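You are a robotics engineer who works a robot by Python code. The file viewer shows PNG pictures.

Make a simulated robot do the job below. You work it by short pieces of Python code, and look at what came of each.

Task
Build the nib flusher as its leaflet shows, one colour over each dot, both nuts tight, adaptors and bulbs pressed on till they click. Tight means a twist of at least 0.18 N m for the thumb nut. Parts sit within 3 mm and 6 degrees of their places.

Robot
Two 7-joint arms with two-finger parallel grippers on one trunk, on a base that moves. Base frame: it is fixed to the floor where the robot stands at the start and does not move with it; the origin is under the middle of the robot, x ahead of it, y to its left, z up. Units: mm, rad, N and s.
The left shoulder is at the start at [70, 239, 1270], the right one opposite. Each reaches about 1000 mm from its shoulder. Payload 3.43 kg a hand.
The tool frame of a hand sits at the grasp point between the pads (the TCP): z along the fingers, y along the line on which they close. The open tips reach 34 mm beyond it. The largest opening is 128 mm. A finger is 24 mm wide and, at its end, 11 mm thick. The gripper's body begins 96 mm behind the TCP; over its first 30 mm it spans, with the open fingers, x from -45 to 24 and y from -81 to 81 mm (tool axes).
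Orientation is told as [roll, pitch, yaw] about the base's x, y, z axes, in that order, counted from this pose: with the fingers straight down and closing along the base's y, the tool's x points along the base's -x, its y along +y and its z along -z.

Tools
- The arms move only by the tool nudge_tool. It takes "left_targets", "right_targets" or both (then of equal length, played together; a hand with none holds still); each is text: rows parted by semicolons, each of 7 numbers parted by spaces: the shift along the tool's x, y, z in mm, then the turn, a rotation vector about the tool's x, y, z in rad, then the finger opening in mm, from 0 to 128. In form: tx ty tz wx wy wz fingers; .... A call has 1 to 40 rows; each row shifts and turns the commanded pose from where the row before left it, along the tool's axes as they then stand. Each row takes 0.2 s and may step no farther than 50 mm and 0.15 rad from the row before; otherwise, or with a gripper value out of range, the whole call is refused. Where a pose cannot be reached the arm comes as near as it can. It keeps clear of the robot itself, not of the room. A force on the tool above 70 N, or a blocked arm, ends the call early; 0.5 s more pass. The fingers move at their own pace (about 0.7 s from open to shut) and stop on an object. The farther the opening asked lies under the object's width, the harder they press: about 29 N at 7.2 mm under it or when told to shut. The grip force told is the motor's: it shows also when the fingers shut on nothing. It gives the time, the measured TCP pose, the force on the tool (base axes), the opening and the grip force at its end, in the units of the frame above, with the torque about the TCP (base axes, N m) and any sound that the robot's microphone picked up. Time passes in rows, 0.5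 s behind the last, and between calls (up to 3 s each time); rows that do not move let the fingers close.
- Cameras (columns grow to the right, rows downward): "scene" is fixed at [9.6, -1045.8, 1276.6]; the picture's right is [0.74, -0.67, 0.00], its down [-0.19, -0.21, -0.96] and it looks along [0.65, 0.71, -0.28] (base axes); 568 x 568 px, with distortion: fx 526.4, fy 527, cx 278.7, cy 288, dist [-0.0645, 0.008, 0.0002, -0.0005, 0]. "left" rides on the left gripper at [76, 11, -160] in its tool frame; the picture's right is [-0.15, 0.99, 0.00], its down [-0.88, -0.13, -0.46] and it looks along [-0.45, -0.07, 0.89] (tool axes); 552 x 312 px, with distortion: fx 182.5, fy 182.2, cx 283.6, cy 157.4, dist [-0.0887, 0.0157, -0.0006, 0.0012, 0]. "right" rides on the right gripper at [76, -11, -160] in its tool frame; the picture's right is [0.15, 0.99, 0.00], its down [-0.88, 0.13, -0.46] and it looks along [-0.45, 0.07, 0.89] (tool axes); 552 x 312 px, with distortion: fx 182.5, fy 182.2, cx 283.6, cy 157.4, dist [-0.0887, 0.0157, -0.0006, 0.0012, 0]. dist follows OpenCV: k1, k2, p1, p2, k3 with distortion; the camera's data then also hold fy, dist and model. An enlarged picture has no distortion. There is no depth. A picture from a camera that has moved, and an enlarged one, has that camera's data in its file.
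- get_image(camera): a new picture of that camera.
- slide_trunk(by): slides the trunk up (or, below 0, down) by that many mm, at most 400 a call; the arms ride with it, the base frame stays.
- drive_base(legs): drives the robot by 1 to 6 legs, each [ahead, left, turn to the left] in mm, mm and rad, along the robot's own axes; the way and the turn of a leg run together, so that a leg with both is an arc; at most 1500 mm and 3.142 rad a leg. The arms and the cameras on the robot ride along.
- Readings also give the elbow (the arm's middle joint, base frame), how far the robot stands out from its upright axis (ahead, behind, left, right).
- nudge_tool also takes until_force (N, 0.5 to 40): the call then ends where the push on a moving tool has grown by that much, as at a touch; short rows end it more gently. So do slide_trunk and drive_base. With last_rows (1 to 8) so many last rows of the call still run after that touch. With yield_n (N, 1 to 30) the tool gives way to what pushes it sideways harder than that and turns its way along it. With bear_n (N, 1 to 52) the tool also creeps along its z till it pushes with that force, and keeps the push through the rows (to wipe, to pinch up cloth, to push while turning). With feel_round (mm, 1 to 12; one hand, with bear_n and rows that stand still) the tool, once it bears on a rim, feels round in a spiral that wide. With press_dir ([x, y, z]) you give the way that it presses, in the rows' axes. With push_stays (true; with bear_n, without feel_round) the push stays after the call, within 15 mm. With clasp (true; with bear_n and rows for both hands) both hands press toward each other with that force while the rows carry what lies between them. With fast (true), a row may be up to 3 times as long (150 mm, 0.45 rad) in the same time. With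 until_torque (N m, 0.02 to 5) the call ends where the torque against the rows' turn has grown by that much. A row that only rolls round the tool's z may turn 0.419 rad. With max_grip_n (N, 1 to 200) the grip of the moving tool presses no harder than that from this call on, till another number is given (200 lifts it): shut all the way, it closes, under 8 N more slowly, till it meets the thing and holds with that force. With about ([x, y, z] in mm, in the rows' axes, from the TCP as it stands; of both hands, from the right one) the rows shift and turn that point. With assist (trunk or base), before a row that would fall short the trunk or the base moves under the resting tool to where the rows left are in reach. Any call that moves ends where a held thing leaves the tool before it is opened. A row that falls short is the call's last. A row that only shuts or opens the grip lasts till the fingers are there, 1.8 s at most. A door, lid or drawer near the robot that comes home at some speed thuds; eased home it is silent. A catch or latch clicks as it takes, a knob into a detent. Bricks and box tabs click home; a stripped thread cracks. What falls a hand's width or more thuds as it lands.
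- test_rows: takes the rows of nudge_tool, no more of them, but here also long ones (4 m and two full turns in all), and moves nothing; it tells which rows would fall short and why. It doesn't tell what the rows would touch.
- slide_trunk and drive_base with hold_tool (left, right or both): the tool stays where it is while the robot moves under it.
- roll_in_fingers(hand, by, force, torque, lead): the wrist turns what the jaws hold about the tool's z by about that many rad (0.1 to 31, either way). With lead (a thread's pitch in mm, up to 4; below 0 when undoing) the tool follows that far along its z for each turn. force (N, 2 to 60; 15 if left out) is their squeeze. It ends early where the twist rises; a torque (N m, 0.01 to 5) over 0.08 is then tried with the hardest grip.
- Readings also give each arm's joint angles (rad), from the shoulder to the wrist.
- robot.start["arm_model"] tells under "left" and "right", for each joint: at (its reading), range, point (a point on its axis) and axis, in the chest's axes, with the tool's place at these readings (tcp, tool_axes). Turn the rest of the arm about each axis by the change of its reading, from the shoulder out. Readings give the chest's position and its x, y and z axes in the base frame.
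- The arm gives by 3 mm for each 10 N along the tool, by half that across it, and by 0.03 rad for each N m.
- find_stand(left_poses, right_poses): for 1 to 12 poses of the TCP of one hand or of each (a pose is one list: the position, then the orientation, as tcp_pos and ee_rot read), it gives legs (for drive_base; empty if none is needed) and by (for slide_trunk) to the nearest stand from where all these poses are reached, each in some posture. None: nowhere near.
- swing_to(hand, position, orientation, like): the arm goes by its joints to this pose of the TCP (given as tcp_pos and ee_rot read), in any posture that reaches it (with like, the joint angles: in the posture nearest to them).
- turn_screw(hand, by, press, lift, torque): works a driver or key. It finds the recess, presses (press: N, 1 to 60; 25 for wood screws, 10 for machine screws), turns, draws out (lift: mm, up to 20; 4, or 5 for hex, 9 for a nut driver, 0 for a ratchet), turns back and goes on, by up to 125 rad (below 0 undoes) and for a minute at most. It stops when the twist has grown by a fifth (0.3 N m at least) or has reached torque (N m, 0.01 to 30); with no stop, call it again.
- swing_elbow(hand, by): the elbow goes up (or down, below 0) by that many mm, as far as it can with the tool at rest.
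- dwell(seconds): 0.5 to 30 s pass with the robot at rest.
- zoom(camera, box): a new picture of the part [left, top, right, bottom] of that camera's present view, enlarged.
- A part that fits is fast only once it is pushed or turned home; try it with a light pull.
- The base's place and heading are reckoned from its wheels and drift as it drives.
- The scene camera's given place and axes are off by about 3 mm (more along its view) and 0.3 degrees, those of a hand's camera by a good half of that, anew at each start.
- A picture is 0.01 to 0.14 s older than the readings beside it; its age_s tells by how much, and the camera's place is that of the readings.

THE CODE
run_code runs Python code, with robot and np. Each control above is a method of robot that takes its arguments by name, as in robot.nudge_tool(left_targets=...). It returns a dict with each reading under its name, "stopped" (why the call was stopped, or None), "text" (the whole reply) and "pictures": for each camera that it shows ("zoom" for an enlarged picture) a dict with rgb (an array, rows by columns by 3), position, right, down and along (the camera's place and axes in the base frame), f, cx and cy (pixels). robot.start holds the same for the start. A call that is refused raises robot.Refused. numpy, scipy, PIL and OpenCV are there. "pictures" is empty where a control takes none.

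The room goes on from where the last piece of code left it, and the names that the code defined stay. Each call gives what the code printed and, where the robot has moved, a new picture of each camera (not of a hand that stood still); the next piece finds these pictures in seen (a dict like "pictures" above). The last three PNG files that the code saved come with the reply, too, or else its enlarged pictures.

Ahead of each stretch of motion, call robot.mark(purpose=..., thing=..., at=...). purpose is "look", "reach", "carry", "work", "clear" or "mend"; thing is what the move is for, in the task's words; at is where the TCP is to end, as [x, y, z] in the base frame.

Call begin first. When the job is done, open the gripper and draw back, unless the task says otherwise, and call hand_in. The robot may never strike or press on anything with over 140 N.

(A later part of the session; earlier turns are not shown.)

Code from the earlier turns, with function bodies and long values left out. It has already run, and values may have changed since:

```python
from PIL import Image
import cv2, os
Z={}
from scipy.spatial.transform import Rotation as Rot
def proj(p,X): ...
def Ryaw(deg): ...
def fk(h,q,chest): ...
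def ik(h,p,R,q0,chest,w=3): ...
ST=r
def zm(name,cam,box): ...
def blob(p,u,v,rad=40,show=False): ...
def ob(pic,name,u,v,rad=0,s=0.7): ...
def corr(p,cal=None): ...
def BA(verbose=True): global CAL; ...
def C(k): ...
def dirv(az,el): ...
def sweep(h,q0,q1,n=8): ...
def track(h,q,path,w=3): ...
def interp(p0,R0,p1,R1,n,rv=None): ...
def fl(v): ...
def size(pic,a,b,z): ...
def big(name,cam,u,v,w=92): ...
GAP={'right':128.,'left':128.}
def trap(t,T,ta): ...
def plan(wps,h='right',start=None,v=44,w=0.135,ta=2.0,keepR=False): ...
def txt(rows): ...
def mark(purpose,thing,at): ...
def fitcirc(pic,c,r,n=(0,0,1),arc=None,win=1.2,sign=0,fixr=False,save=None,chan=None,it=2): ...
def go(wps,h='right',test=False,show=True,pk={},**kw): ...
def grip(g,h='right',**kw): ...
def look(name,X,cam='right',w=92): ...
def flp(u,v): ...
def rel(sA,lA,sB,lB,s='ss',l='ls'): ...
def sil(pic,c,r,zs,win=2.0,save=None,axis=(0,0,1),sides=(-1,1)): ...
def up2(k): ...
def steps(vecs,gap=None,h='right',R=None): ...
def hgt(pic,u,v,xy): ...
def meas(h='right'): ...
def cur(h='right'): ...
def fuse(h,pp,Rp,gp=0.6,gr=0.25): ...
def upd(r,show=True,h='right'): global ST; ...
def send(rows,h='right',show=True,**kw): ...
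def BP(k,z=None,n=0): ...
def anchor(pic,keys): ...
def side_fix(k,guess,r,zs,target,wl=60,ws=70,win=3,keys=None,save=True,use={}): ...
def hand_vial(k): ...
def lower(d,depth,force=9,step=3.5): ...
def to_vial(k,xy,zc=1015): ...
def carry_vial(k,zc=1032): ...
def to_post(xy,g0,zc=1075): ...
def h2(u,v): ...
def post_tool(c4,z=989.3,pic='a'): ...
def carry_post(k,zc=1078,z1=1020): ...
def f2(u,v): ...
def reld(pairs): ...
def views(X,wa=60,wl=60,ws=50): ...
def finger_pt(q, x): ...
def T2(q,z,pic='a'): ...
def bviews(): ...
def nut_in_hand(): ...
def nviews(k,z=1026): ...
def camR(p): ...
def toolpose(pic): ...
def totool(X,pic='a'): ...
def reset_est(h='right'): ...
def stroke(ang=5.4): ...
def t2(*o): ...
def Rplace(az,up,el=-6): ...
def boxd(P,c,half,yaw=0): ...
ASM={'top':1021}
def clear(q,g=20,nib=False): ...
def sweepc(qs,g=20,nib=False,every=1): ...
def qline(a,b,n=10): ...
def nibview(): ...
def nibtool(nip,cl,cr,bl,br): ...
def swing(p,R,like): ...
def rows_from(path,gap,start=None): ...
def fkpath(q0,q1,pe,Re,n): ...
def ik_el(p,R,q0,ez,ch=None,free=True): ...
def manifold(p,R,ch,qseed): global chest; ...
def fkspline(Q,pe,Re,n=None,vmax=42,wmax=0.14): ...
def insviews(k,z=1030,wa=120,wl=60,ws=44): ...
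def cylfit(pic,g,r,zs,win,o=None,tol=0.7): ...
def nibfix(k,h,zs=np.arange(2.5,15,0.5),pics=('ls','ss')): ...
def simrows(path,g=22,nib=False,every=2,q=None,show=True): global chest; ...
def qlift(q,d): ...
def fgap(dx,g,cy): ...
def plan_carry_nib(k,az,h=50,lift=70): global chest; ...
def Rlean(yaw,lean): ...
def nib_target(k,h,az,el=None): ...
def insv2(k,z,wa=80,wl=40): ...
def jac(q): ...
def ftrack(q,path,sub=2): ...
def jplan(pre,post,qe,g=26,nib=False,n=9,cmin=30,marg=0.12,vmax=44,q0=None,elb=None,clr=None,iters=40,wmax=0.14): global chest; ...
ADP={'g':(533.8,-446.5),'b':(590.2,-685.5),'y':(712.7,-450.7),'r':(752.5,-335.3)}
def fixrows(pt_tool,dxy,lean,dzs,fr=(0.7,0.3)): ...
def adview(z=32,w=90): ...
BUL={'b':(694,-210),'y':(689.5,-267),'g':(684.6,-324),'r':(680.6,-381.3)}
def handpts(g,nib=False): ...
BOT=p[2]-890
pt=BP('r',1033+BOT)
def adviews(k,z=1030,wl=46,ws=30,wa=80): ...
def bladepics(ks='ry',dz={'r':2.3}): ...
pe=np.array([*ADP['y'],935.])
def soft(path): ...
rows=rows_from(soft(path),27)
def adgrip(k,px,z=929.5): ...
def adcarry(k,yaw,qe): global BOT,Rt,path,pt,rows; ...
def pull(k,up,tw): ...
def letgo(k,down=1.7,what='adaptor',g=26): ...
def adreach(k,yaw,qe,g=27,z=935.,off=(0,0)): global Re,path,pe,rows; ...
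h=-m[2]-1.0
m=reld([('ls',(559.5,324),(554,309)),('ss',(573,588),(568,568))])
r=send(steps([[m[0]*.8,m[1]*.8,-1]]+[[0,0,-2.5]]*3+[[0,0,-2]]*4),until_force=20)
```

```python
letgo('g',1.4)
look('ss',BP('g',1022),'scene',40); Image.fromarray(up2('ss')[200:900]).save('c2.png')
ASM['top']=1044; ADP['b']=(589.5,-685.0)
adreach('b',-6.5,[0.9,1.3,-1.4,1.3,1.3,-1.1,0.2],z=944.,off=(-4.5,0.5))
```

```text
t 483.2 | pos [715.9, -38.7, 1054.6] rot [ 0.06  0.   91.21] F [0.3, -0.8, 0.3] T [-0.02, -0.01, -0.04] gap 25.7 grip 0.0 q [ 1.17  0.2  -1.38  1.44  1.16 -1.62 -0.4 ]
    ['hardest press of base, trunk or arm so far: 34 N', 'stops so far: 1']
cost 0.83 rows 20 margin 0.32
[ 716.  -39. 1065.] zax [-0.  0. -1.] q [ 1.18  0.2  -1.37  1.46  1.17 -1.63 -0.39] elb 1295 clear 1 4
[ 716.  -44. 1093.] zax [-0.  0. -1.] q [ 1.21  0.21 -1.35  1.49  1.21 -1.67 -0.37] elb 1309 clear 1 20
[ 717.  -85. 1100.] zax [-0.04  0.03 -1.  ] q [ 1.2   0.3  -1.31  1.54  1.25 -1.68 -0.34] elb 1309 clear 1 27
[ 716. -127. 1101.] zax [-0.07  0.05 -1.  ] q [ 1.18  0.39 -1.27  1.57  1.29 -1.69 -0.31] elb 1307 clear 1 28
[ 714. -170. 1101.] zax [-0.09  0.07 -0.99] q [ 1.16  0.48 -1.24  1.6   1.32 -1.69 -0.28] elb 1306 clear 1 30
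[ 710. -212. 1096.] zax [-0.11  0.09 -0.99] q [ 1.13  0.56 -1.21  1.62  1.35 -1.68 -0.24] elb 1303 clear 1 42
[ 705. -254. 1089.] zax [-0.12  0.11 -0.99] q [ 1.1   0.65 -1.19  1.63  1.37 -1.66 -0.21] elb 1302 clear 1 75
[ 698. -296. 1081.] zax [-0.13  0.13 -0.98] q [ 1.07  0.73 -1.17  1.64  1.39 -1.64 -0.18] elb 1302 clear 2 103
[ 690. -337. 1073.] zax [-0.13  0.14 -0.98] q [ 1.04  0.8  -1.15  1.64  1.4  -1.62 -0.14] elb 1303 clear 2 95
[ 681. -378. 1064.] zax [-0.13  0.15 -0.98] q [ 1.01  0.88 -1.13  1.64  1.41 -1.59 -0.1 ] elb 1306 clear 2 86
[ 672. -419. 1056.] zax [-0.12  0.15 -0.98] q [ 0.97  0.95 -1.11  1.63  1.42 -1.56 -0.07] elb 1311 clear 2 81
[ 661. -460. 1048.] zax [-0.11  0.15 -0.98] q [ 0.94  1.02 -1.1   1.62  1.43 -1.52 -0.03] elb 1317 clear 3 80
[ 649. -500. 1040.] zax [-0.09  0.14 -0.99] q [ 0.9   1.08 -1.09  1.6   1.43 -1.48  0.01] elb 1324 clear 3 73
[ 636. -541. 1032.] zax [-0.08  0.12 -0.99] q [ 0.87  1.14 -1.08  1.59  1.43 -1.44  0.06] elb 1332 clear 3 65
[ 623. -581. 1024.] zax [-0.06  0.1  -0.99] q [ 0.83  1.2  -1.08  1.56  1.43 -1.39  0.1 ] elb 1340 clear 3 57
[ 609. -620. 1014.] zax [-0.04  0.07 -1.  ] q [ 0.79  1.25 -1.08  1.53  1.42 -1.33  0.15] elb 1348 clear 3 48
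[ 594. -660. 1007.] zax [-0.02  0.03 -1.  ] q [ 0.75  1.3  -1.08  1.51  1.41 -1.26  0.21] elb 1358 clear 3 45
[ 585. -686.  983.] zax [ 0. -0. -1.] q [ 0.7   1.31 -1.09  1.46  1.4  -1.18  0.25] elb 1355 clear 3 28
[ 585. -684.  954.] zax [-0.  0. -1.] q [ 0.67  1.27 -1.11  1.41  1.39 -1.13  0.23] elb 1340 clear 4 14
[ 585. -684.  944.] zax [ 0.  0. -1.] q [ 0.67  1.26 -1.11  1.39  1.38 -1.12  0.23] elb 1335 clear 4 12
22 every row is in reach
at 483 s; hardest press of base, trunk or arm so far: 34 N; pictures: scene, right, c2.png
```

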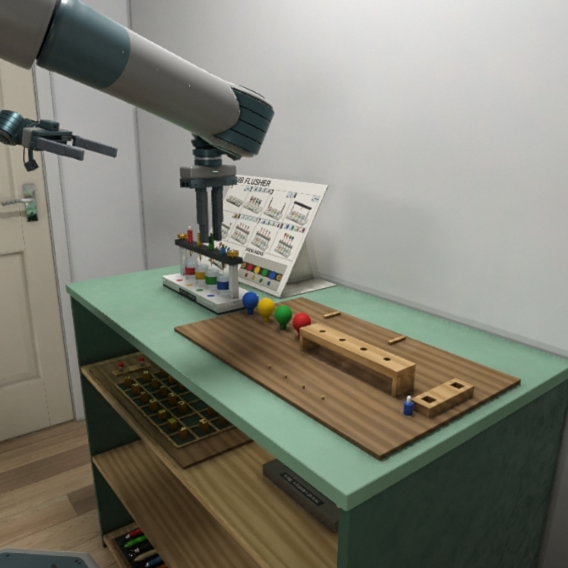

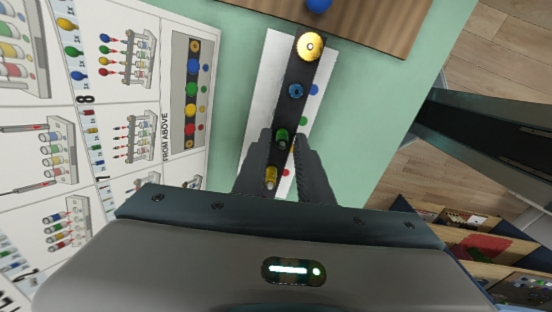

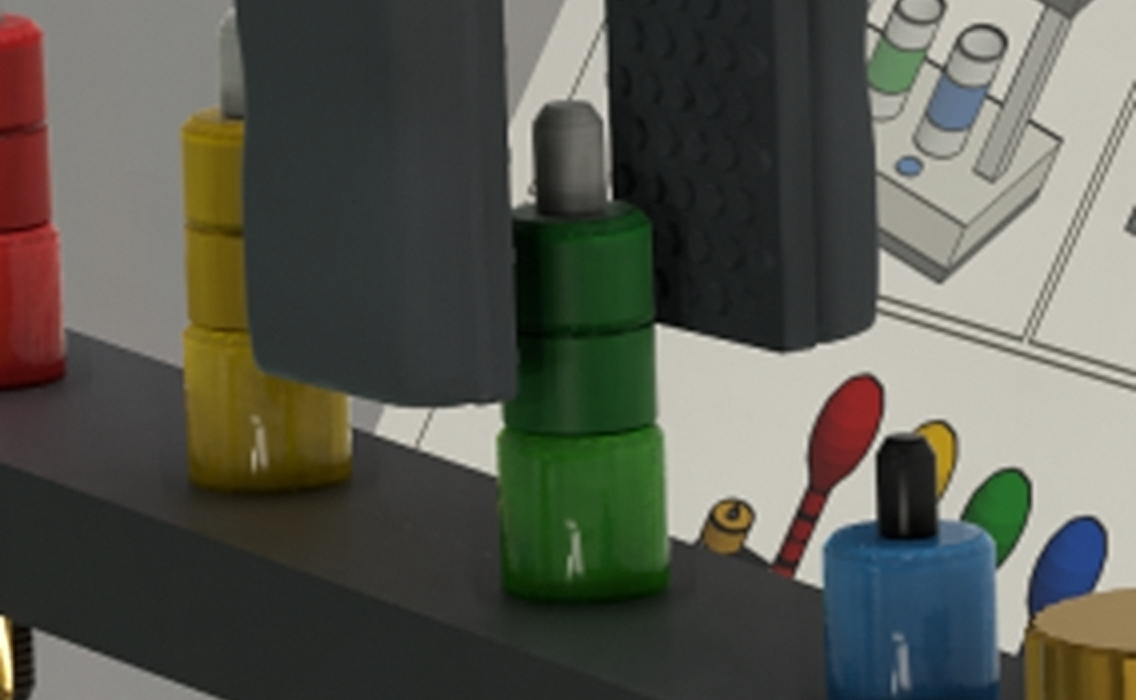

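```python
mark('reach','blue adaptor',pe)
send(rows)
print(cur()[0]-pe, ST['right_elbow'])
adview(36)
look('ss',[592,-685,908],'scene',70); Image.fromarray(up2('ss')[200:900]).save('c2.png')
```

```text
t 488.8 | pos [581.0, -684.2, 942.5] rot [ 0.4   0.06 -6.88] F [0.2, -0.1, -0.1] T [-0.02, 0.01, 0.0] gap 26.8 grip 0.1 q [ 0.67  1.25 -1.12  1.39  1.39 -1.11  0.23]
    ['hardest press of base, trunk or arm so far: 34 N', 'stops so far: 1']
[-2.8   0.21 -1.05] [277.4, -686.3, 1332.8]
at 489 s; hardest press of base, trunk or arm so far: 34 N; pictures: scene, right, c1.png, c2.png
```

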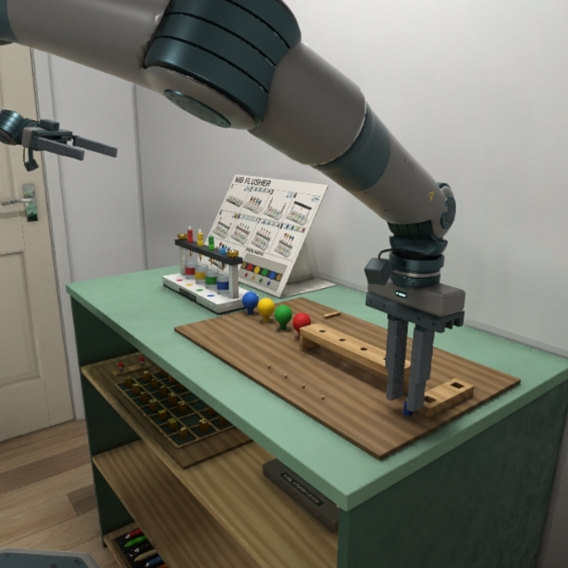

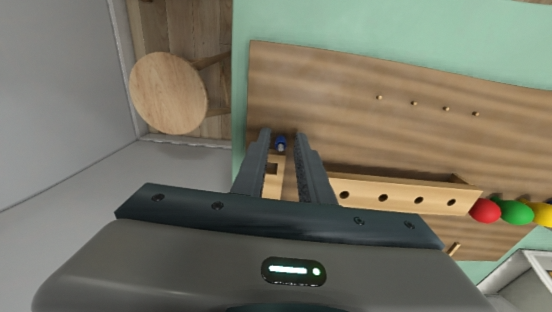

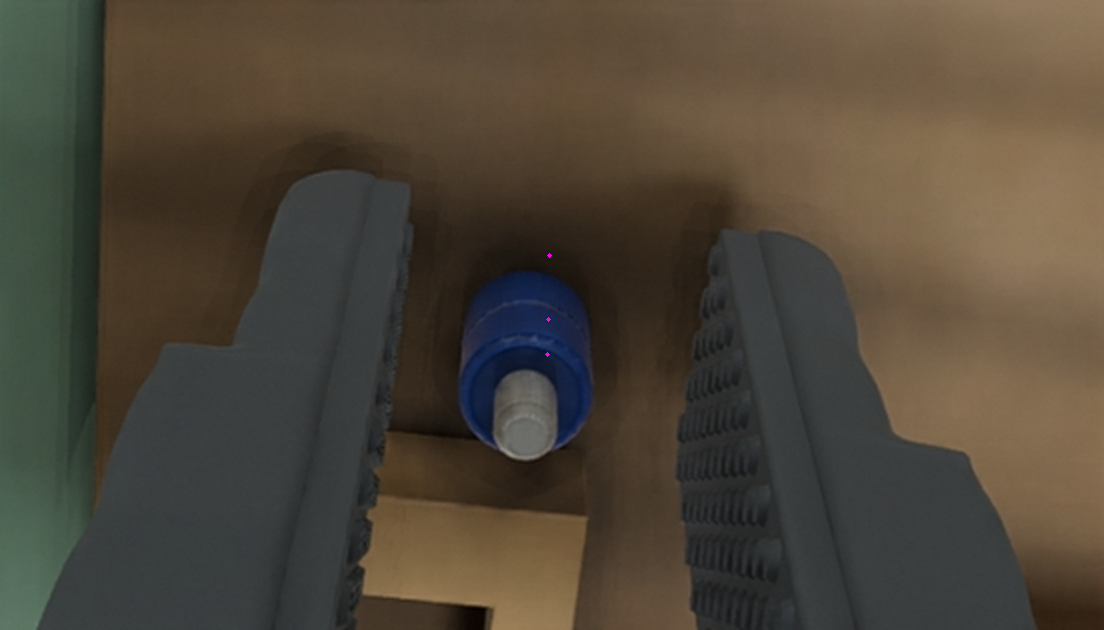

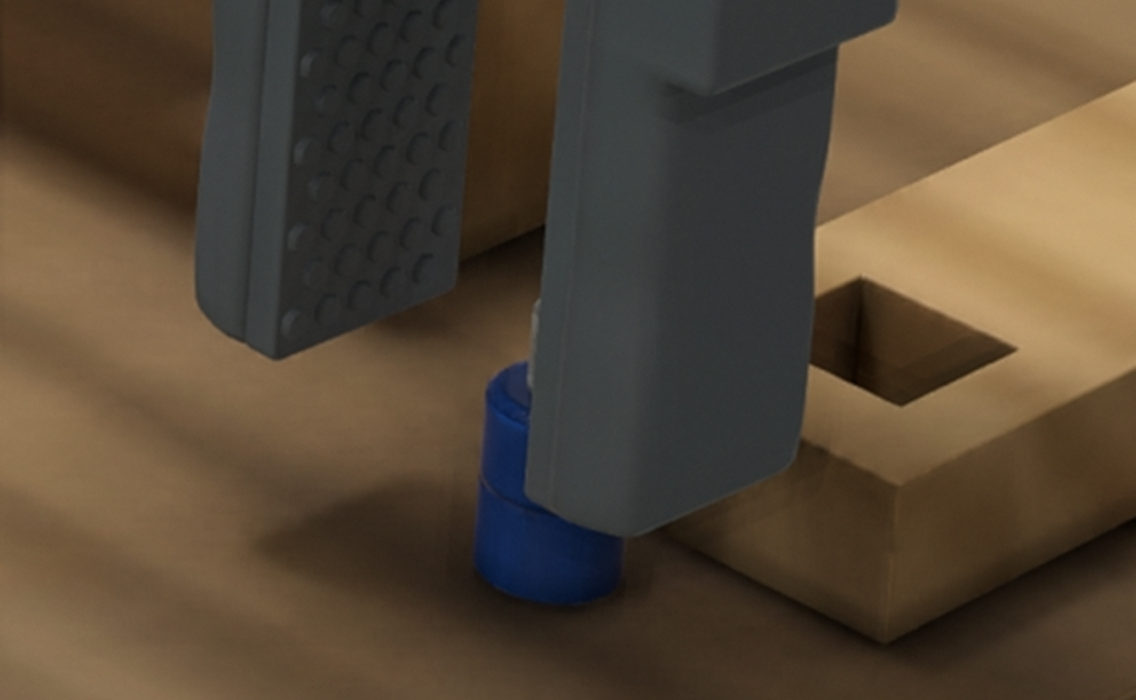

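```python
print('adaptor',T2((525,436),916.3),'stand top edge',T2((385,497),905.5),T2((586,517),905.5),'bottom edge',T2((390,431),890),T2((582,450),890))
```

```text
adaptor [-8.29 -0.93 26.92] stand top edge [-21.77 -13.18  37.65] [-21.09   6.85  37.76] bottom edge [-21.72 -13.76  53.15] [-20.98   6.56  53.26]
at 489 s; hardest press of base, trunk or arm so far: 34 N; pictures: none, as the robot has not moved
```

```python
t=np.array([-8.29+3.6,-0.93]); dz=cur()[0][2]-929.8
mark('reach','blue adaptor',cur()[0]+cur()[1]@[t[0],t[1],dz])
r=send([[t[0]*.6,t[1]*.6,dz*.3,0,0,0,26],[t[0]*.4,t[1]*.4,dz*.4,0,0,0,22],[0,0,dz*.3,0,0,0,21]],until_force=3)
if r['stopped'] is None: grip(0)
adview()
```

```text
t 490.0 | pos [586.4, -684.8, 931.4] rot [ 0.06 -0.23 -6.93] F [0.0, 0.5, -0.1] T [-0.01, 0.02, 0.03] gap 21.1 grip 0.0 q [ 0.66  1.22 -1.12  1.35  1.37 -1.09  0.22]
    ['hardest press of base, trunk or arm so far: 34 N', 'stops so far: 1']
t 490.6 | pos [586.4, -684.7, 931.4] rot [ 0.06 -0.23 -6.93] F [0.0, 0.4, -0.1] T [-0.04, -0.03, 0.02] gap 11.7 grip 28.7 q [ 0.66  1.22 -1.12  1.35  1.37 -1.1   0.22]
    ['hardest press of base, trunk or arm so far: 34 N', 'stops so far: 1']
at 491 s; hardest press of base, trunk or arm so far: 34 N; pictures: scene, right, c1.png
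```

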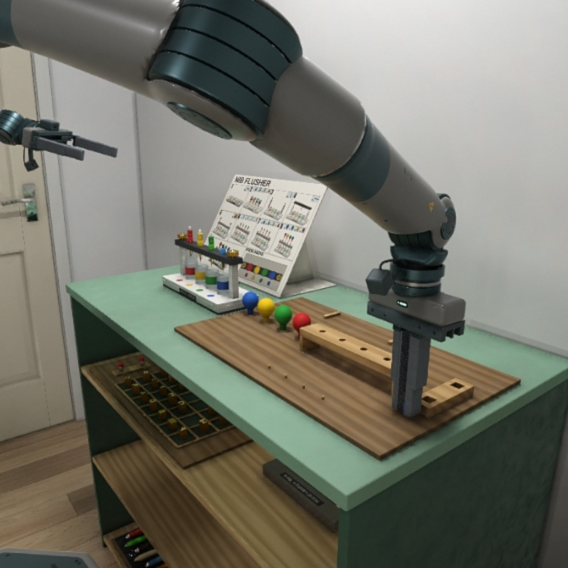

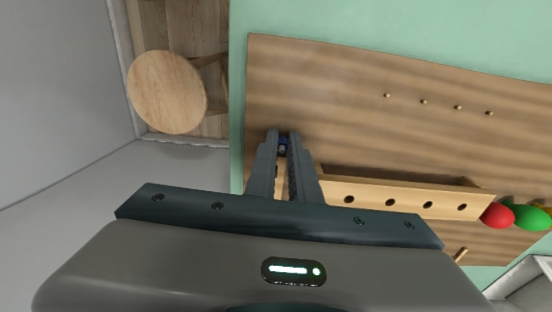

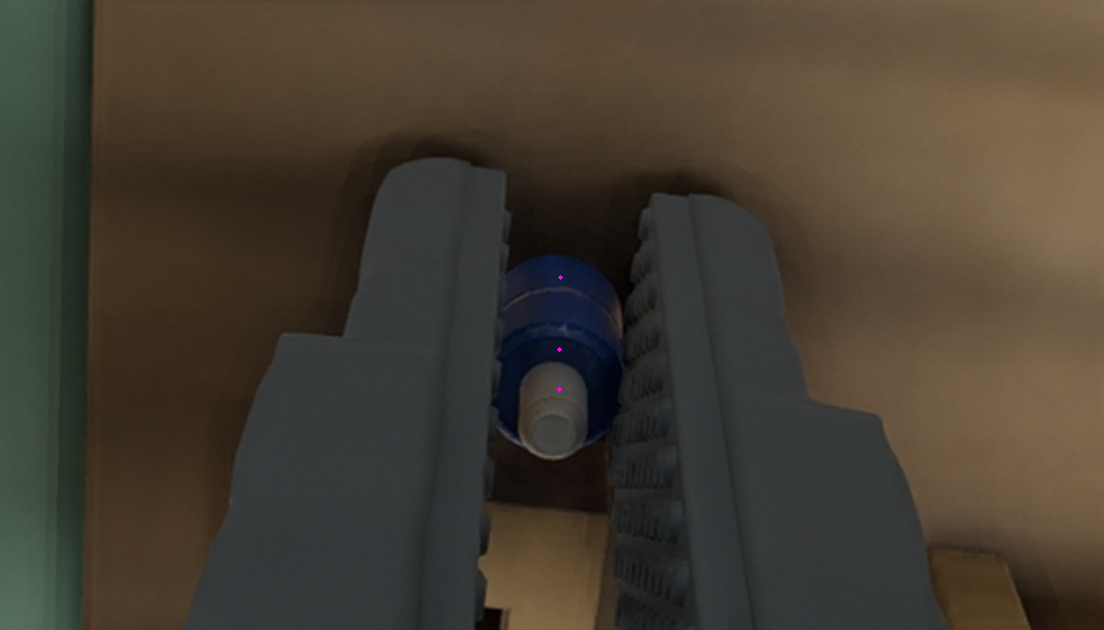

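```python
OFF=T2((552,435),916.3); print(OFF); OFF=np.array([OFF[0],0,0])
ASM['top']=1030
p,R=cur(); BOT=p[2]-890; Rt=Ryaw(117); pt=BP('b',1032+BOT)+[0.3,-0.3,0]-Rt@OFF
path=jplan([(p+[0,0,20],R),(p+[0,0,42],R)],[(pt+[0,-4,30],Rt),(pt+[0,0,14],Rt),(pt,Rt)],[1.2,0.33,-1.4,1.55,1.22,-1.6,-0.85],g=13,nib=True,cmin=30)
rows=rows_from(soft(path),0); print(len(rows),robot.test_rows(right_targets=txt(rows))['text'])
```

```text
[-4.34 -0.   13.76]
cost 0.71 rows 20 margin 0.33
[ 587. -685.  941.] zax [ 0.  0. -1.] q [ 0.67  1.24 -1.12  1.37  1.38 -1.11  0.23] elb 1332 clear 4 -4
[ 586. -685.  971.] zax [ 0.  0. -1.] q [ 0.69  1.28 -1.1   1.43  1.39 -1.15  0.25] elb 1348 clear 4 17
[ 593. -657.  992.] zax [-0.02  0.03 -1.  ] q [ 0.74  1.27 -1.1   1.48  1.4  -1.24  0.19] elb 1351 clear 3 29
[ 603. -623.  999.] zax [-0.05  0.06 -1.  ] q [ 0.77  1.23 -1.1   1.51  1.41 -1.3   0.11] elb 1344 clear 3 32
[ 613. -585. 1008.] zax [-0.07  0.09 -0.99] q [ 0.81  1.19 -1.1   1.55  1.41 -1.36  0.04] elb 1338 clear 3 38
[ 624. -548. 1016.] zax [-0.09  0.11 -0.99] q [ 0.84  1.14 -1.1   1.58  1.42 -1.4  -0.02] elb 1330 clear 3 45
[ 634. -510. 1023.] zax [-0.11  0.12 -0.99] q [ 0.87  1.09 -1.11  1.6   1.41 -1.45 -0.09] elb 1323 clear 3 52
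[ 644. -472. 1031.] zax [-0.12  0.13 -0.98] q [ 0.91  1.04 -1.12  1.62  1.41 -1.49 -0.15] elb 1316 clear 3 60
[ 654. -434. 1039.] zax [-0.13  0.14 -0.98] q [ 0.94  0.98 -1.13  1.64  1.41 -1.52 -0.22] elb 1310 clear 2 66
[ 663. -396. 1047.] zax [-0.14  0.14 -0.98] q [ 0.97  0.91 -1.14  1.65  1.4  -1.55 -0.28] elb 1305 clear 2 66
[ 671. -357. 1056.] zax [-0.14  0.14 -0.98] q [ 1.    0.85 -1.16  1.66  1.4  -1.58 -0.35] elb 1302 clear 2 75
[ 679. -319. 1064.] zax [-0.14  0.13 -0.98] q [ 1.03  0.78 -1.18  1.67  1.38 -1.6  -0.41] elb 1300 clear 2 83
[ 686. -281. 1073.] zax [-0.13  0.12 -0.98] q [ 1.06  0.71 -1.19  1.67  1.37 -1.62 -0.48] elb 1299 clear 2 92
[ 693. -244. 1082.] zax [-0.11  0.11 -0.99] q [ 1.1   0.64 -1.22  1.66  1.35 -1.64 -0.54] elb 1300 clear 1 75
[ 699. -206. 1090.] zax [-0.09  0.09 -0.99] q [ 1.13  0.56 -1.24  1.65  1.33 -1.65 -0.61] elb 1303 clear 1 44
[ 704. -169. 1095.] zax [-0.07  0.07 -1.  ] q [ 1.16  0.49 -1.27  1.64  1.3  -1.66 -0.69] elb 1306 clear 1 29
[ 708. -137. 1104.] zax [-0.04  0.04 -1.  ] q [ 1.19  0.42 -1.3   1.62  1.27 -1.67 -0.76] elb 1314 clear 1 37
[ 712. -108. 1110.] zax [-0.  0. -1.] q [ 1.22  0.35 -1.33  1.6   1.24 -1.68 -0.84] elb 1321 clear 1 42
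[ 713.  -97. 1083.] zax [-0.  0. -1.] q [ 1.19  0.32 -1.36  1.56  1.21 -1.65 -0.86] elb 1308 clear 1 15
[ 713.  -98. 1073.] zax [-0. -0. -1.] q [ 1.18  0.32 -1.37  1.55  1.19 -1.63 -0.86] elb 1303 clear 1 5
22 every row is in reach
at 491 s; hardest press of base, trunk or arm so far: 34 N; pictures: scene
```

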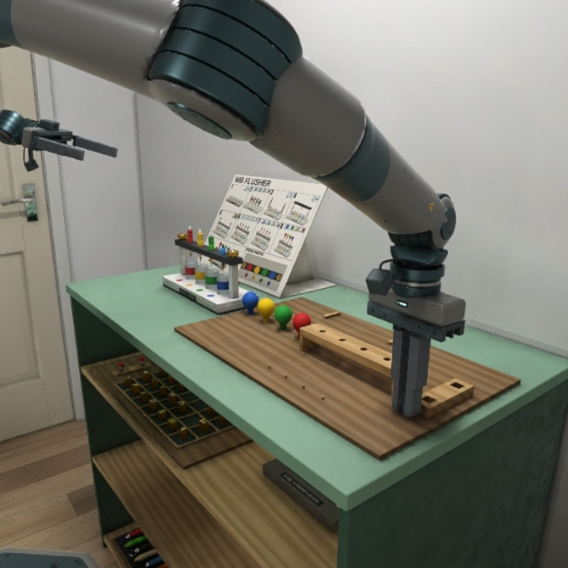

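```python
mark('carry','blue adaptor',pt-[0,0,15])
send(rows)
print(cur()[0]-pt)
adviews('b',1027,wl=42)
```

```text
t 496.3 | pos [713.8, -98.5, 1074.1] rot [ -0.17  -0.11 117.34] F [-0.3, -0.6, -0.2] T [0.0, 0.01, 0.01] gap 11.7 grip 28.7 q [ 1.18  0.34 -1.37  1.57  1.2  -1.63 -0.87]
    ['hardest press of base, trunk or arm so far: 34 N', 'stops so far: 1']
[ 0.84 -0.62  0.77]
at 496 s; hardest press of base, trunk or arm so far: 34 N; pictures: scene, right, c1.png, c2.png, c3.png
```

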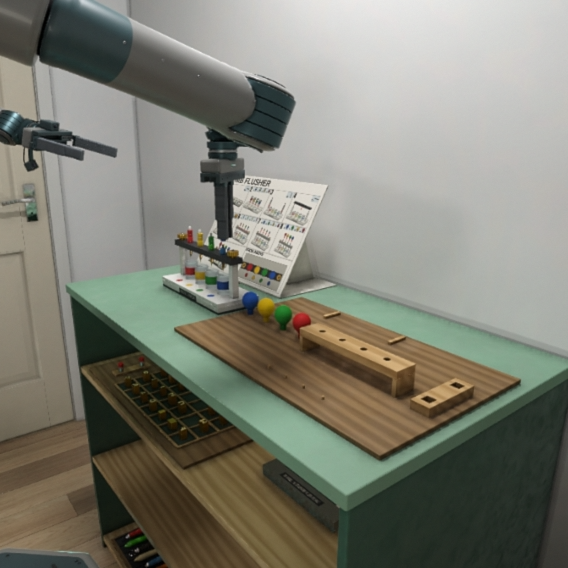

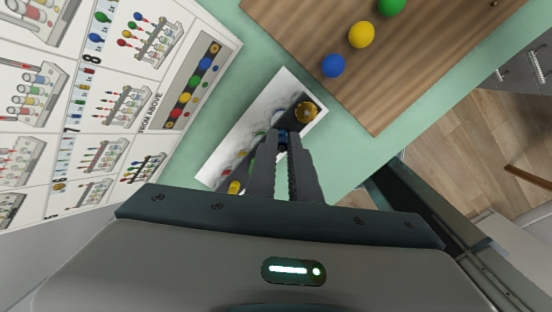

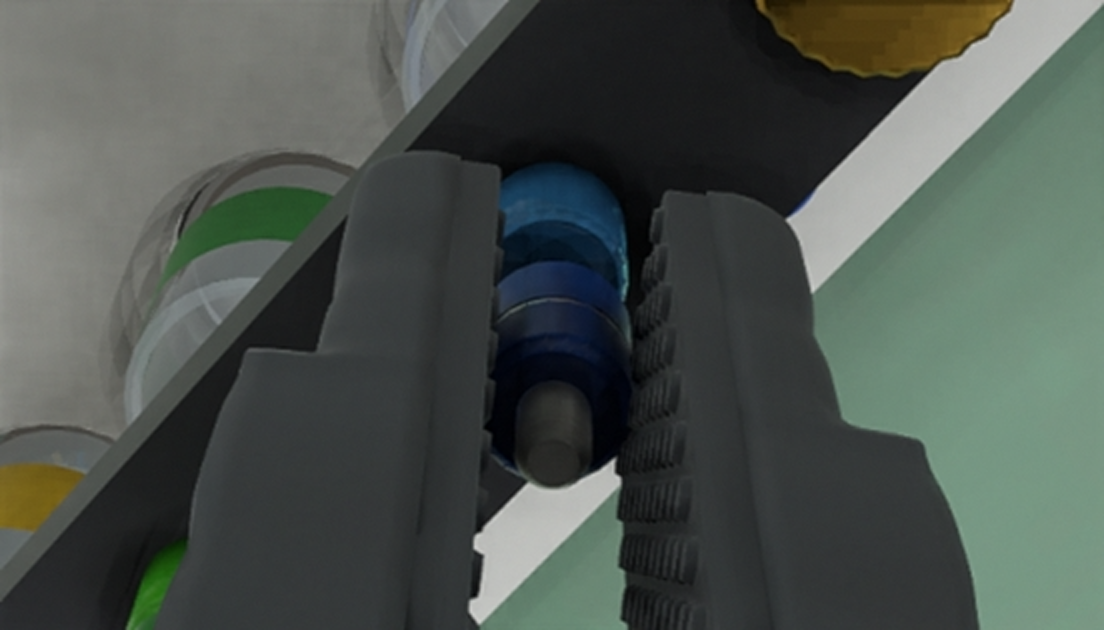

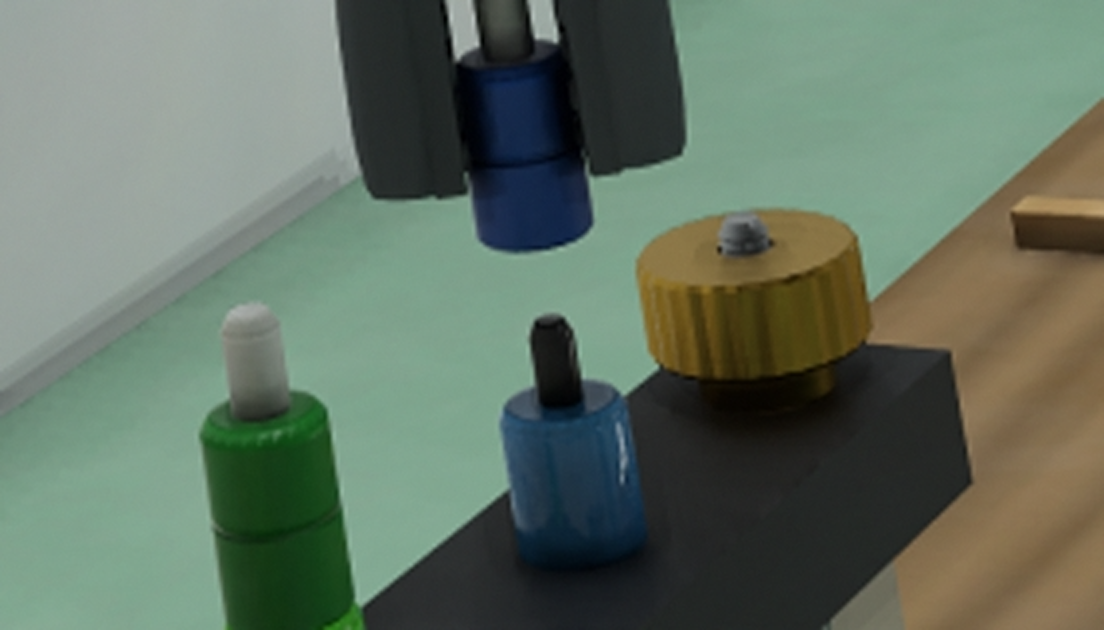

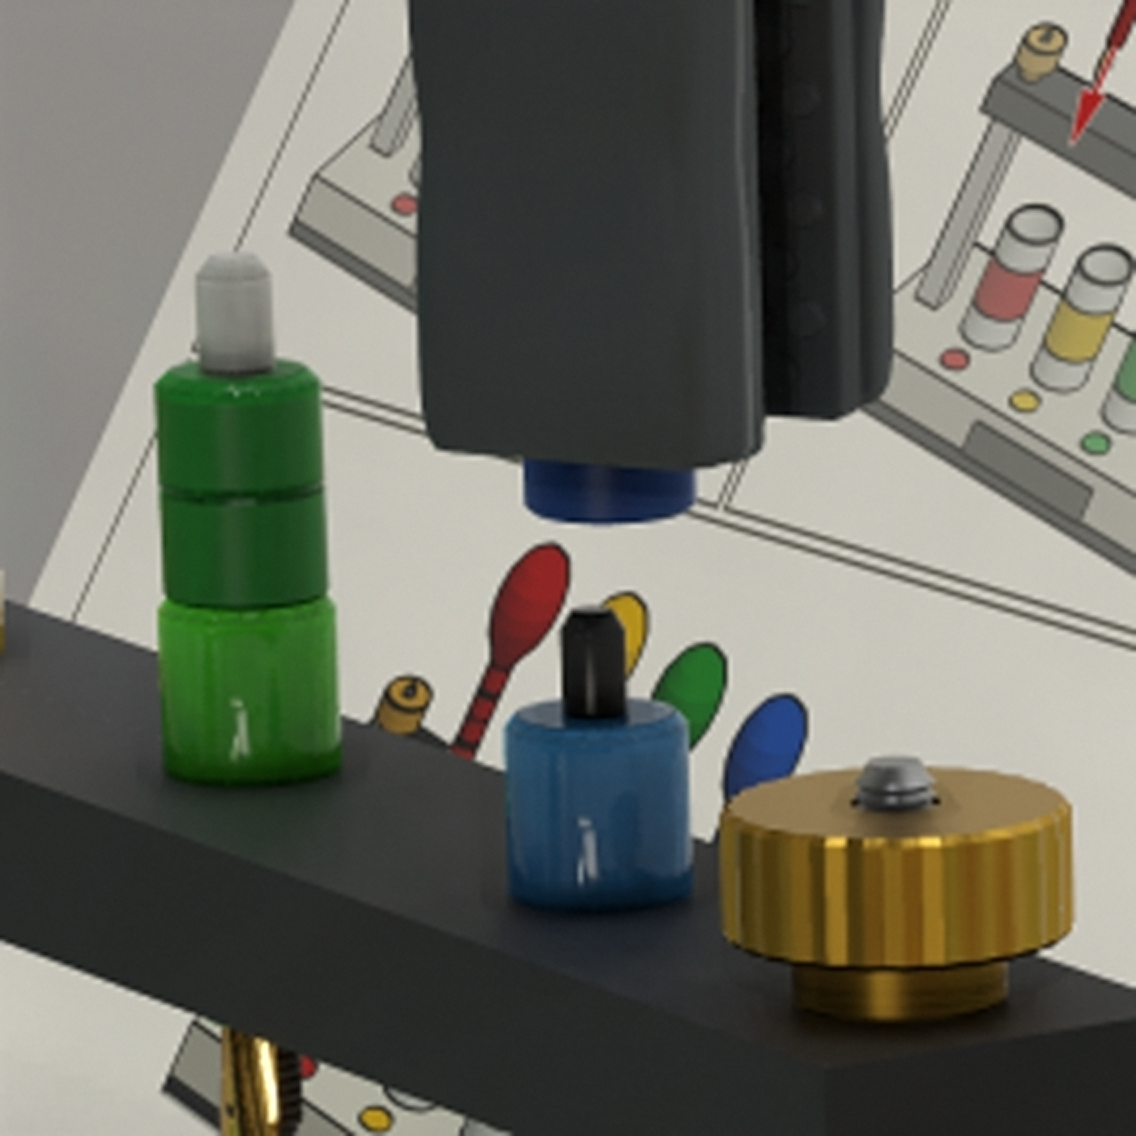

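```python
m=reld([('ls',(549,320),(535,229)),('ss',(592,611),(610,504))])
h=-m[2]-1.0
send(steps([[m[0]*.7,m[1]*.7,-h*.35],[m[0]*.3,m[1]*.3,-h*.4],[0,0,-h*.25]]),until_force=3)
adviews('b',1025,wl=40)
```

```text
target [ 709.91  -95.42 1024.77] [0.3, 0.3] held [ 710.73  -97.1  1033.18] [0.1, 0.1] move [-0.82  1.68 -8.41]
t 497.6 | pos [711.1, -96.9, 1064.5] rot [ -0.17  -0.11 117.34] F [0.5, -0.3, 0.5] T [-0.01, -0.02, -0.03] gap 11.7 grip 28.7 q [ 1.17  0.33 -1.37  1.56  1.19 -1.62 -0.87]
    ['hardest press of base, trunk or arm so far: 34 N', 'stops so far: 1']
at 498 s; hardest press of base, trunk or arm so far: 34 N; pictures: scene, right, c1.png, c2.png, c3.png
```

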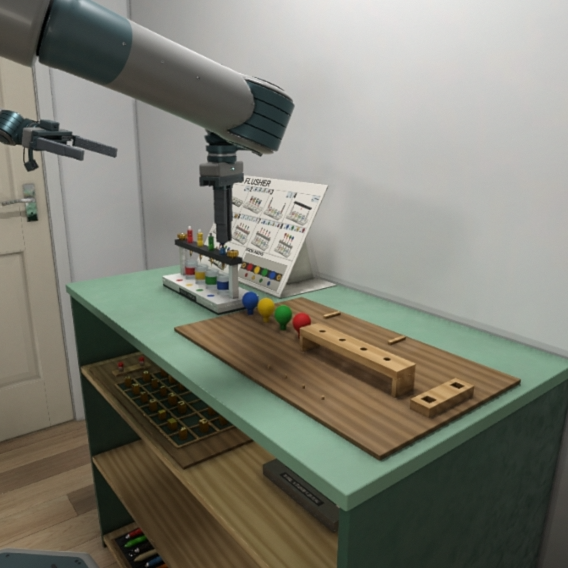

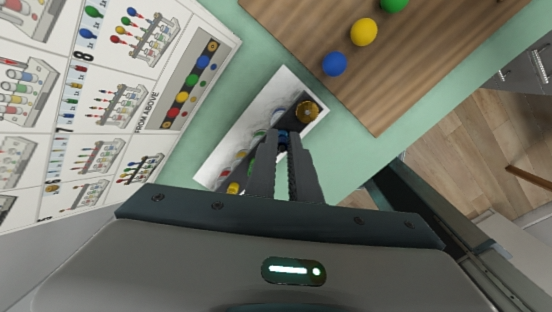

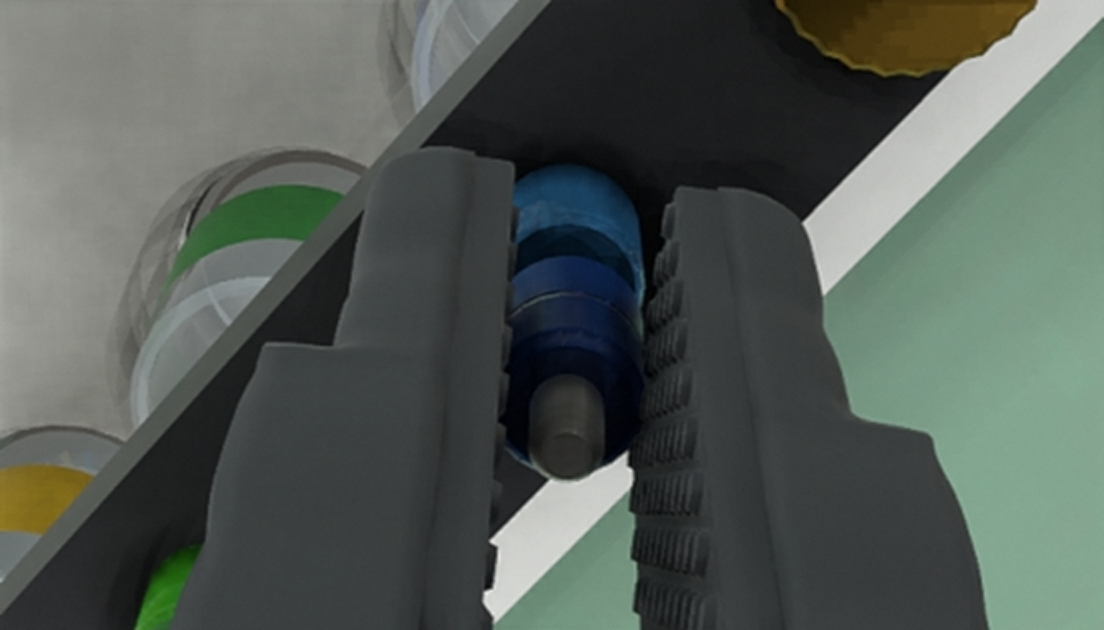

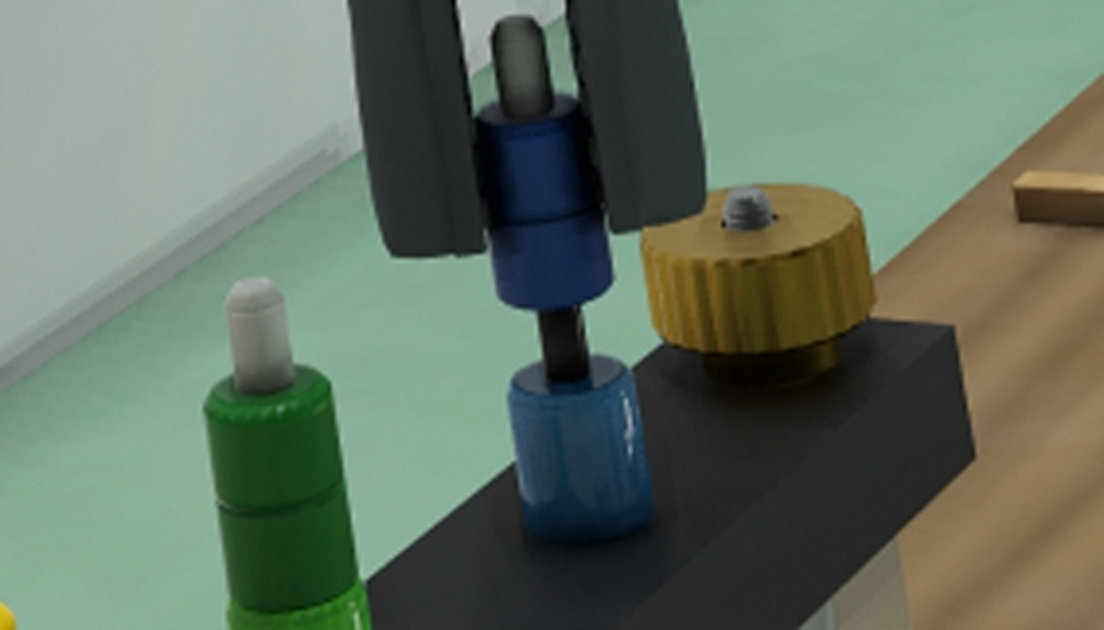

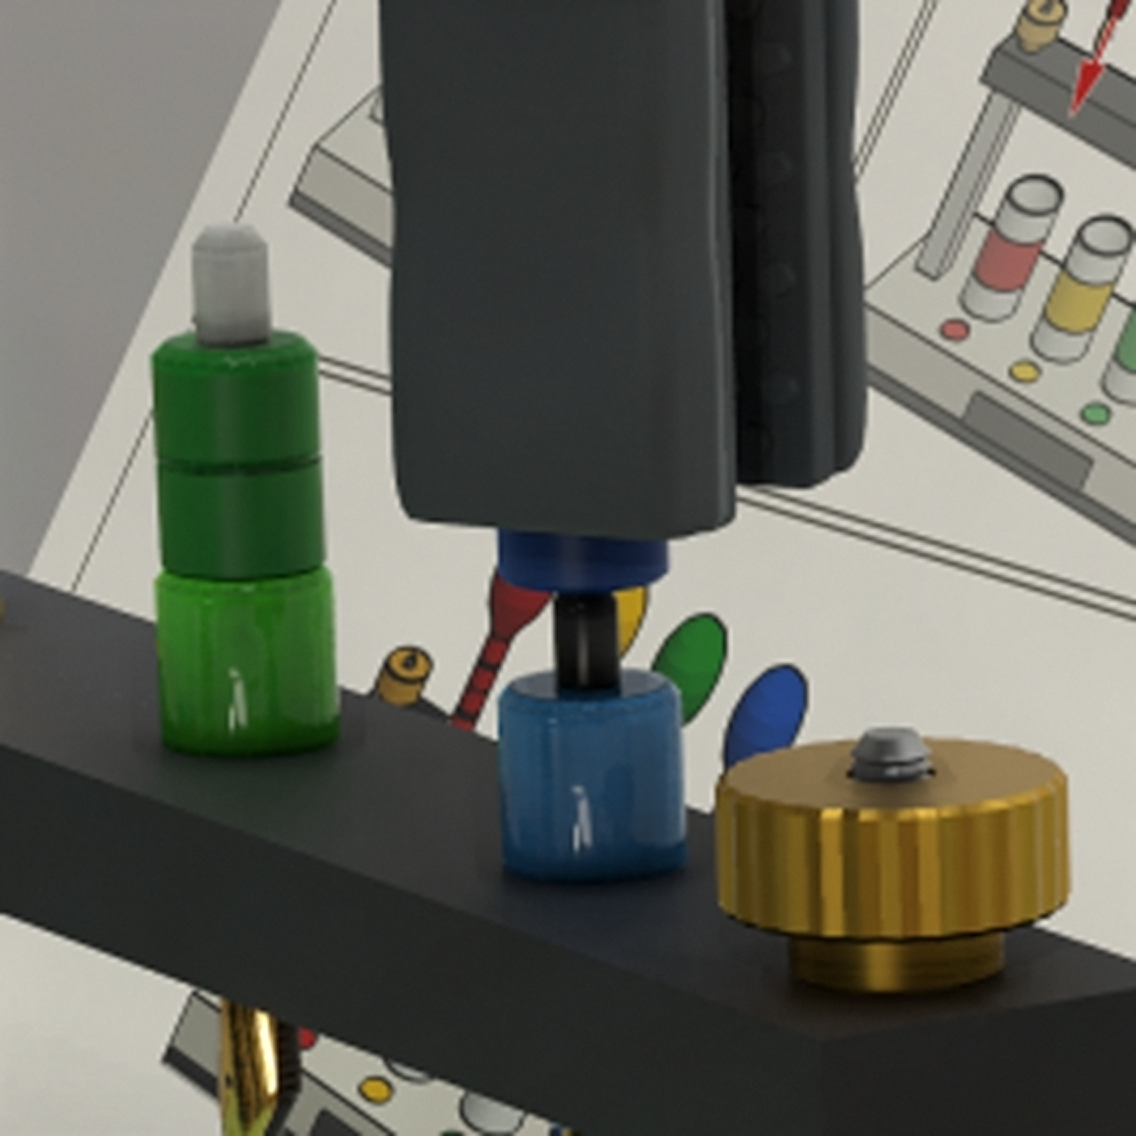

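```python
mark('work','blue adaptor',cur()[0]-[0,0,8.5])
r=send(steps([[0,-0.2,-2.5]]+[[0,0,-2.5]]*2+[[0,0,-2]]*4),until_force=20)
if 'snap' in r['text']:
    a=np.radians(25)/3; Rz=Rot.from_rotvec([0,0,a]).as_matrix(); sh=OFF-Rz@OFF
    rows=[[0,0,-4.5,0,0,0,0],[0,0,-3.5,0,0,0,0]]+[[sh[0],sh[1],-0.4,0,0,a,0]]*3
    send(rows); reset_est(); GAP['right']=0
    bladepics('b',{'b':1.5}); look('ss',BP('b',1015),'scene',30); Image.fromarray(up2('ss')[200:900]).save('c2.png')
else: adviews('b',1020,wl=46)
```

```text
t 499.3 | pos [712.8, -97.0, 1056.3] rot [ -0.29  -0.34 117.17] F [-0.2, -0.2, 14.2] T [0.04, 0.0, 0.05] gap 11.7 grip 29.1 q [ 1.16  0.33 -1.38  1.55  1.18 -1.6  -0.87]
    ['heard: snap', 'hardest press of base, trunk or arm so far: 34 N', 'stops so far: 1']
t 500.8 | pos [710.7, -97.5, 1057.7] rot [-0.06  0.06 91.9 ] F [0.0, 0.4, -0.5] T [0.07, -0.02, -0.01] gap 11.7 grip 29.2 q [ 1.12  0.32 -1.32  1.56  1.14 -1.66 -0.44]
    ['hardest press of base, trunk or arm so far: 34 N', 'stops so far: 1']
bsb view az 233.8 el 14.2
blb view az 116.8 el 22.4
at 501 s; hardest press of base, trunk or arm so far: 34 N; pictures: scene, right, c1.png, c2.png
```

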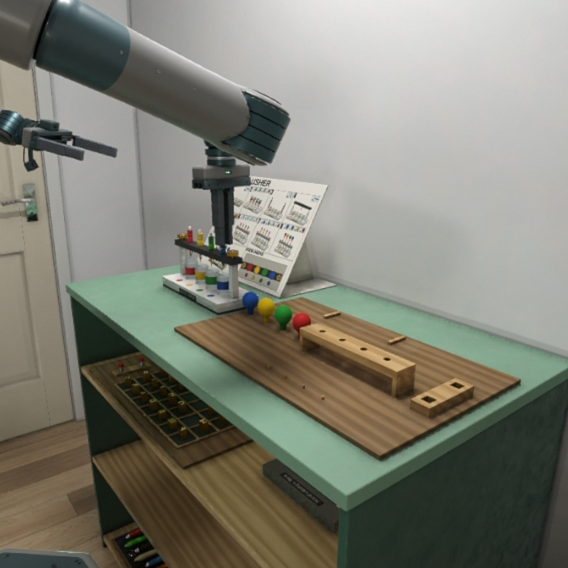

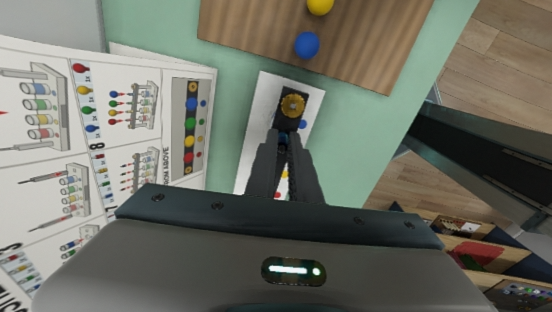

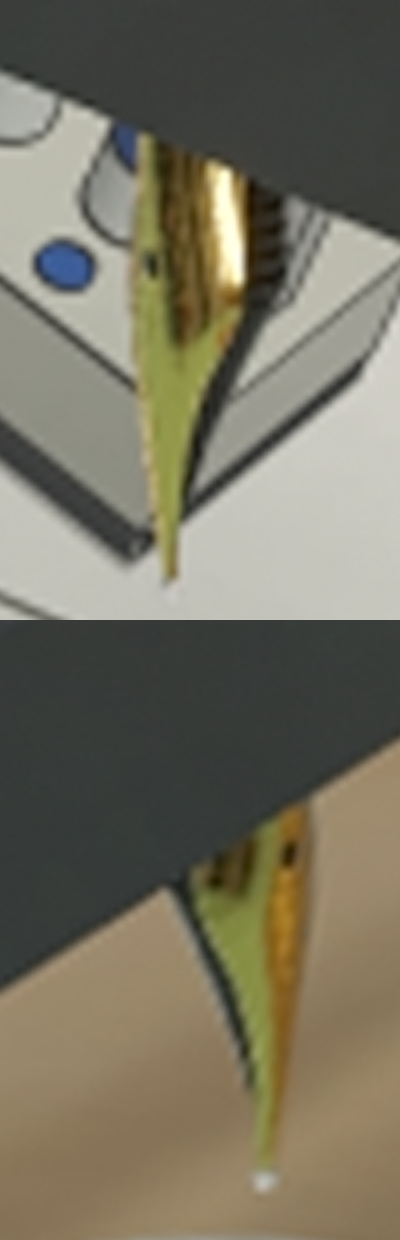

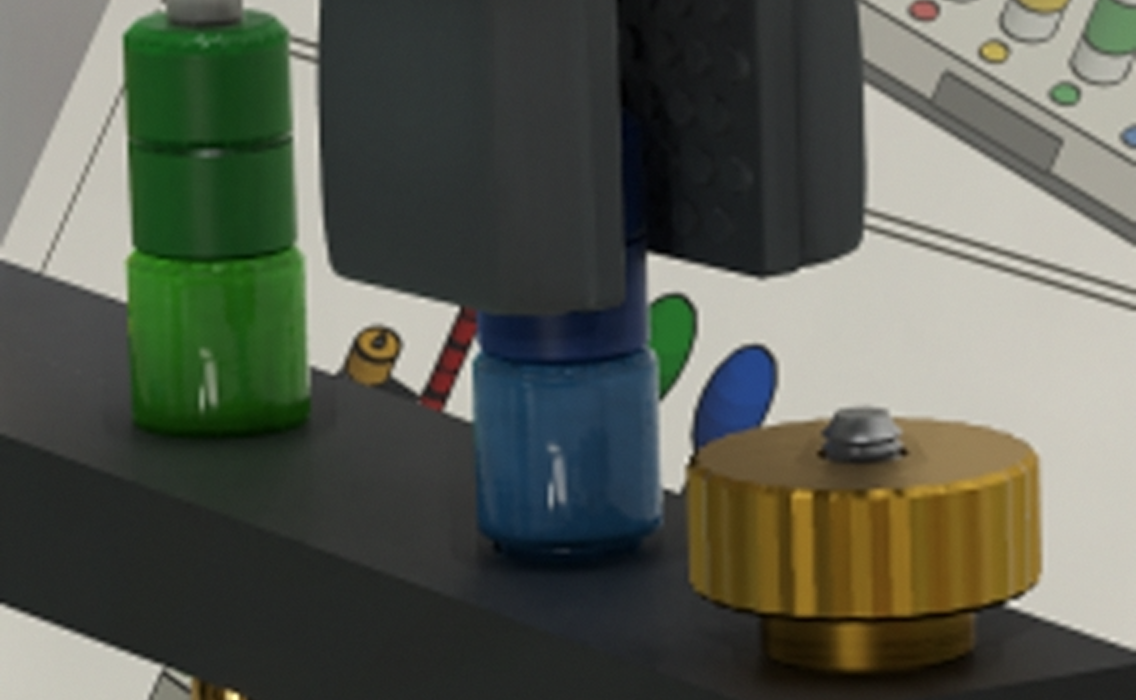

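```python
letgo('b',1.4)
look('bus',[687,-295,915],'scene',w=80)
def cmask(im,k):
    hsv=cv2.cvtColor(im,cv2.COLOR_RGB2HSV).astype(int); H,S=hsv[...,0],hsv[...,1]
    return {'r':((H<6)|(H>170))&(S>150),'y':(H>20)&(H<34)&(S>175),'g':(H>52)&(H<74)&(S>140),'b':(H>102)&(H<120)&(S>150)}[k]
def ball(nm,k,X,r=18,o=None,up=0.15):
    """direction of the bulb's middle: fit a cone to the upper part of its outline"""
    p=C(nm); im=Z[nm]['rgb']; m=cv2.morphologyEx(cmask(im,k).astype(np.uint8),cv2.MORPH_CLOSE,np.ones((5,5))); n,lab=cv2.connectedComponents(m); u,v=proj(p,X); L=lab[int(v),int(u)]
    cs,_=cv2.findContours((lab==L).astype(np.uint8),cv2.RETR_EXTERNAL,cv2.CHAIN_APPROX_NONE); P=max(cs,key=len)[:,0].astype(float)
    D=np.array(p['along'])+np.outer((P[:,0]-p['cx'])/p['f'],p['right'])+np.outer((P[:,1]-p['cy'])/p['f'],p['down']); D/=np.linalg.norm(D,axis=1)[:,None]
    d=np.array(X)-p['position']; dist=np.linalg.norm(d); d/=dist; N=D-np.outer(D@d,d); N/=np.linalg.norm(N,axis=1)[:,None]
    sel=(N[:,2]>-up-0.25*abs(d[2]))&(np.abs(np.arccos(D@d)*dist-r)<5)
    for it in range(4):
        w=np.linalg.lstsq(D[sel],np.ones(sel.sum()),rcond=None)[0]; c=w/np.linalg.norm(w); a=np.arccos(1/np.linalg.norm(w)); e=(np.arccos(D@c)-a)*dist
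        sel&=np.abs(e)<max(0.35,2*e[sel].std())
    if o is not None:
        for q in P[sel][::3]: cv2.circle(o,(int(2*q[0]+.5),int(2*q[1]+.5)),1,(255,255,255),-1)
    return p['position'],c,a,sel.sum(),e[sel].std()
def meet(rays):
    A=sum(np.eye(3)-np.outer(c,c) for _,c in rays); b=sum((np.eye(3)-np.outer(c,c))@o for o,c in rays); return np.linalg.solve(A,b)
o=up2('bus')
for k in 'rgyb':
    X=np.array([*BUL[k],923]); a=ball('bus',k,X,o=o); b=ball('bu'+k,k,X); M=meet([a[:2],b[:2]])
    print(k,M.round(1),'r',(np.sin(a[2])*np.linalg.norm(M-a[0])).round(2),(np.sin(b[2])*np.linalg.norm(M-b[0])).round(2),a[3:],b[3:])
    BUL[k]=tuple(M[:2])
Image.fromarray(o).save('c1.png')
look('ss',BP('b',1022),'scene',40); Image.fromarray(up2('ss')[200:900]).save('c2.png')
```

```text
t 501.5 | pos [709.4, -97.5, 1056.6] rot [-0.06  0.11 91.9 ] F [0.2, 0.9, -0.8] T [0.02, 0.02, 0.0] gap 25.7 grip 0.1 q [ 1.12  0.32 -1.32  1.57  1.14 -1.66 -0.44]
    ['hardest press of base, trunk or arm so far: 34 N', 'stops so far: 1']
r [ 680.2 -380.6  922.3] r 17.54 17.69 (np.int64(215), np.float64(0.13723974411691325)) (np.int64(743), np.float64(0.055266965427438114))
g [ 685.1 -323.1  922.3] r 17.35 17.65 (np.int64(204), np.float64(0.13155550322996318)) (np.int64(670), np.float64(0.11734892651692086))
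y [ 690.2 -265.3  922. ] r 17.66 17.74 (np.int64(189), np.float64(0.14299994591092163)) (np.int64(435), np.float64(0.1448161351608109))
b [ 695.2 -208.2  922.7] r 17.24 17.57 (np.int64(187), np.float64(0.14026279946210815)) (np.int64(354), np.float64(0.15171722608053695))
at 502 s; hardest press of base, trunk or arm so far: 34 N; pictures: scene, right, c1.png, c2.png
```

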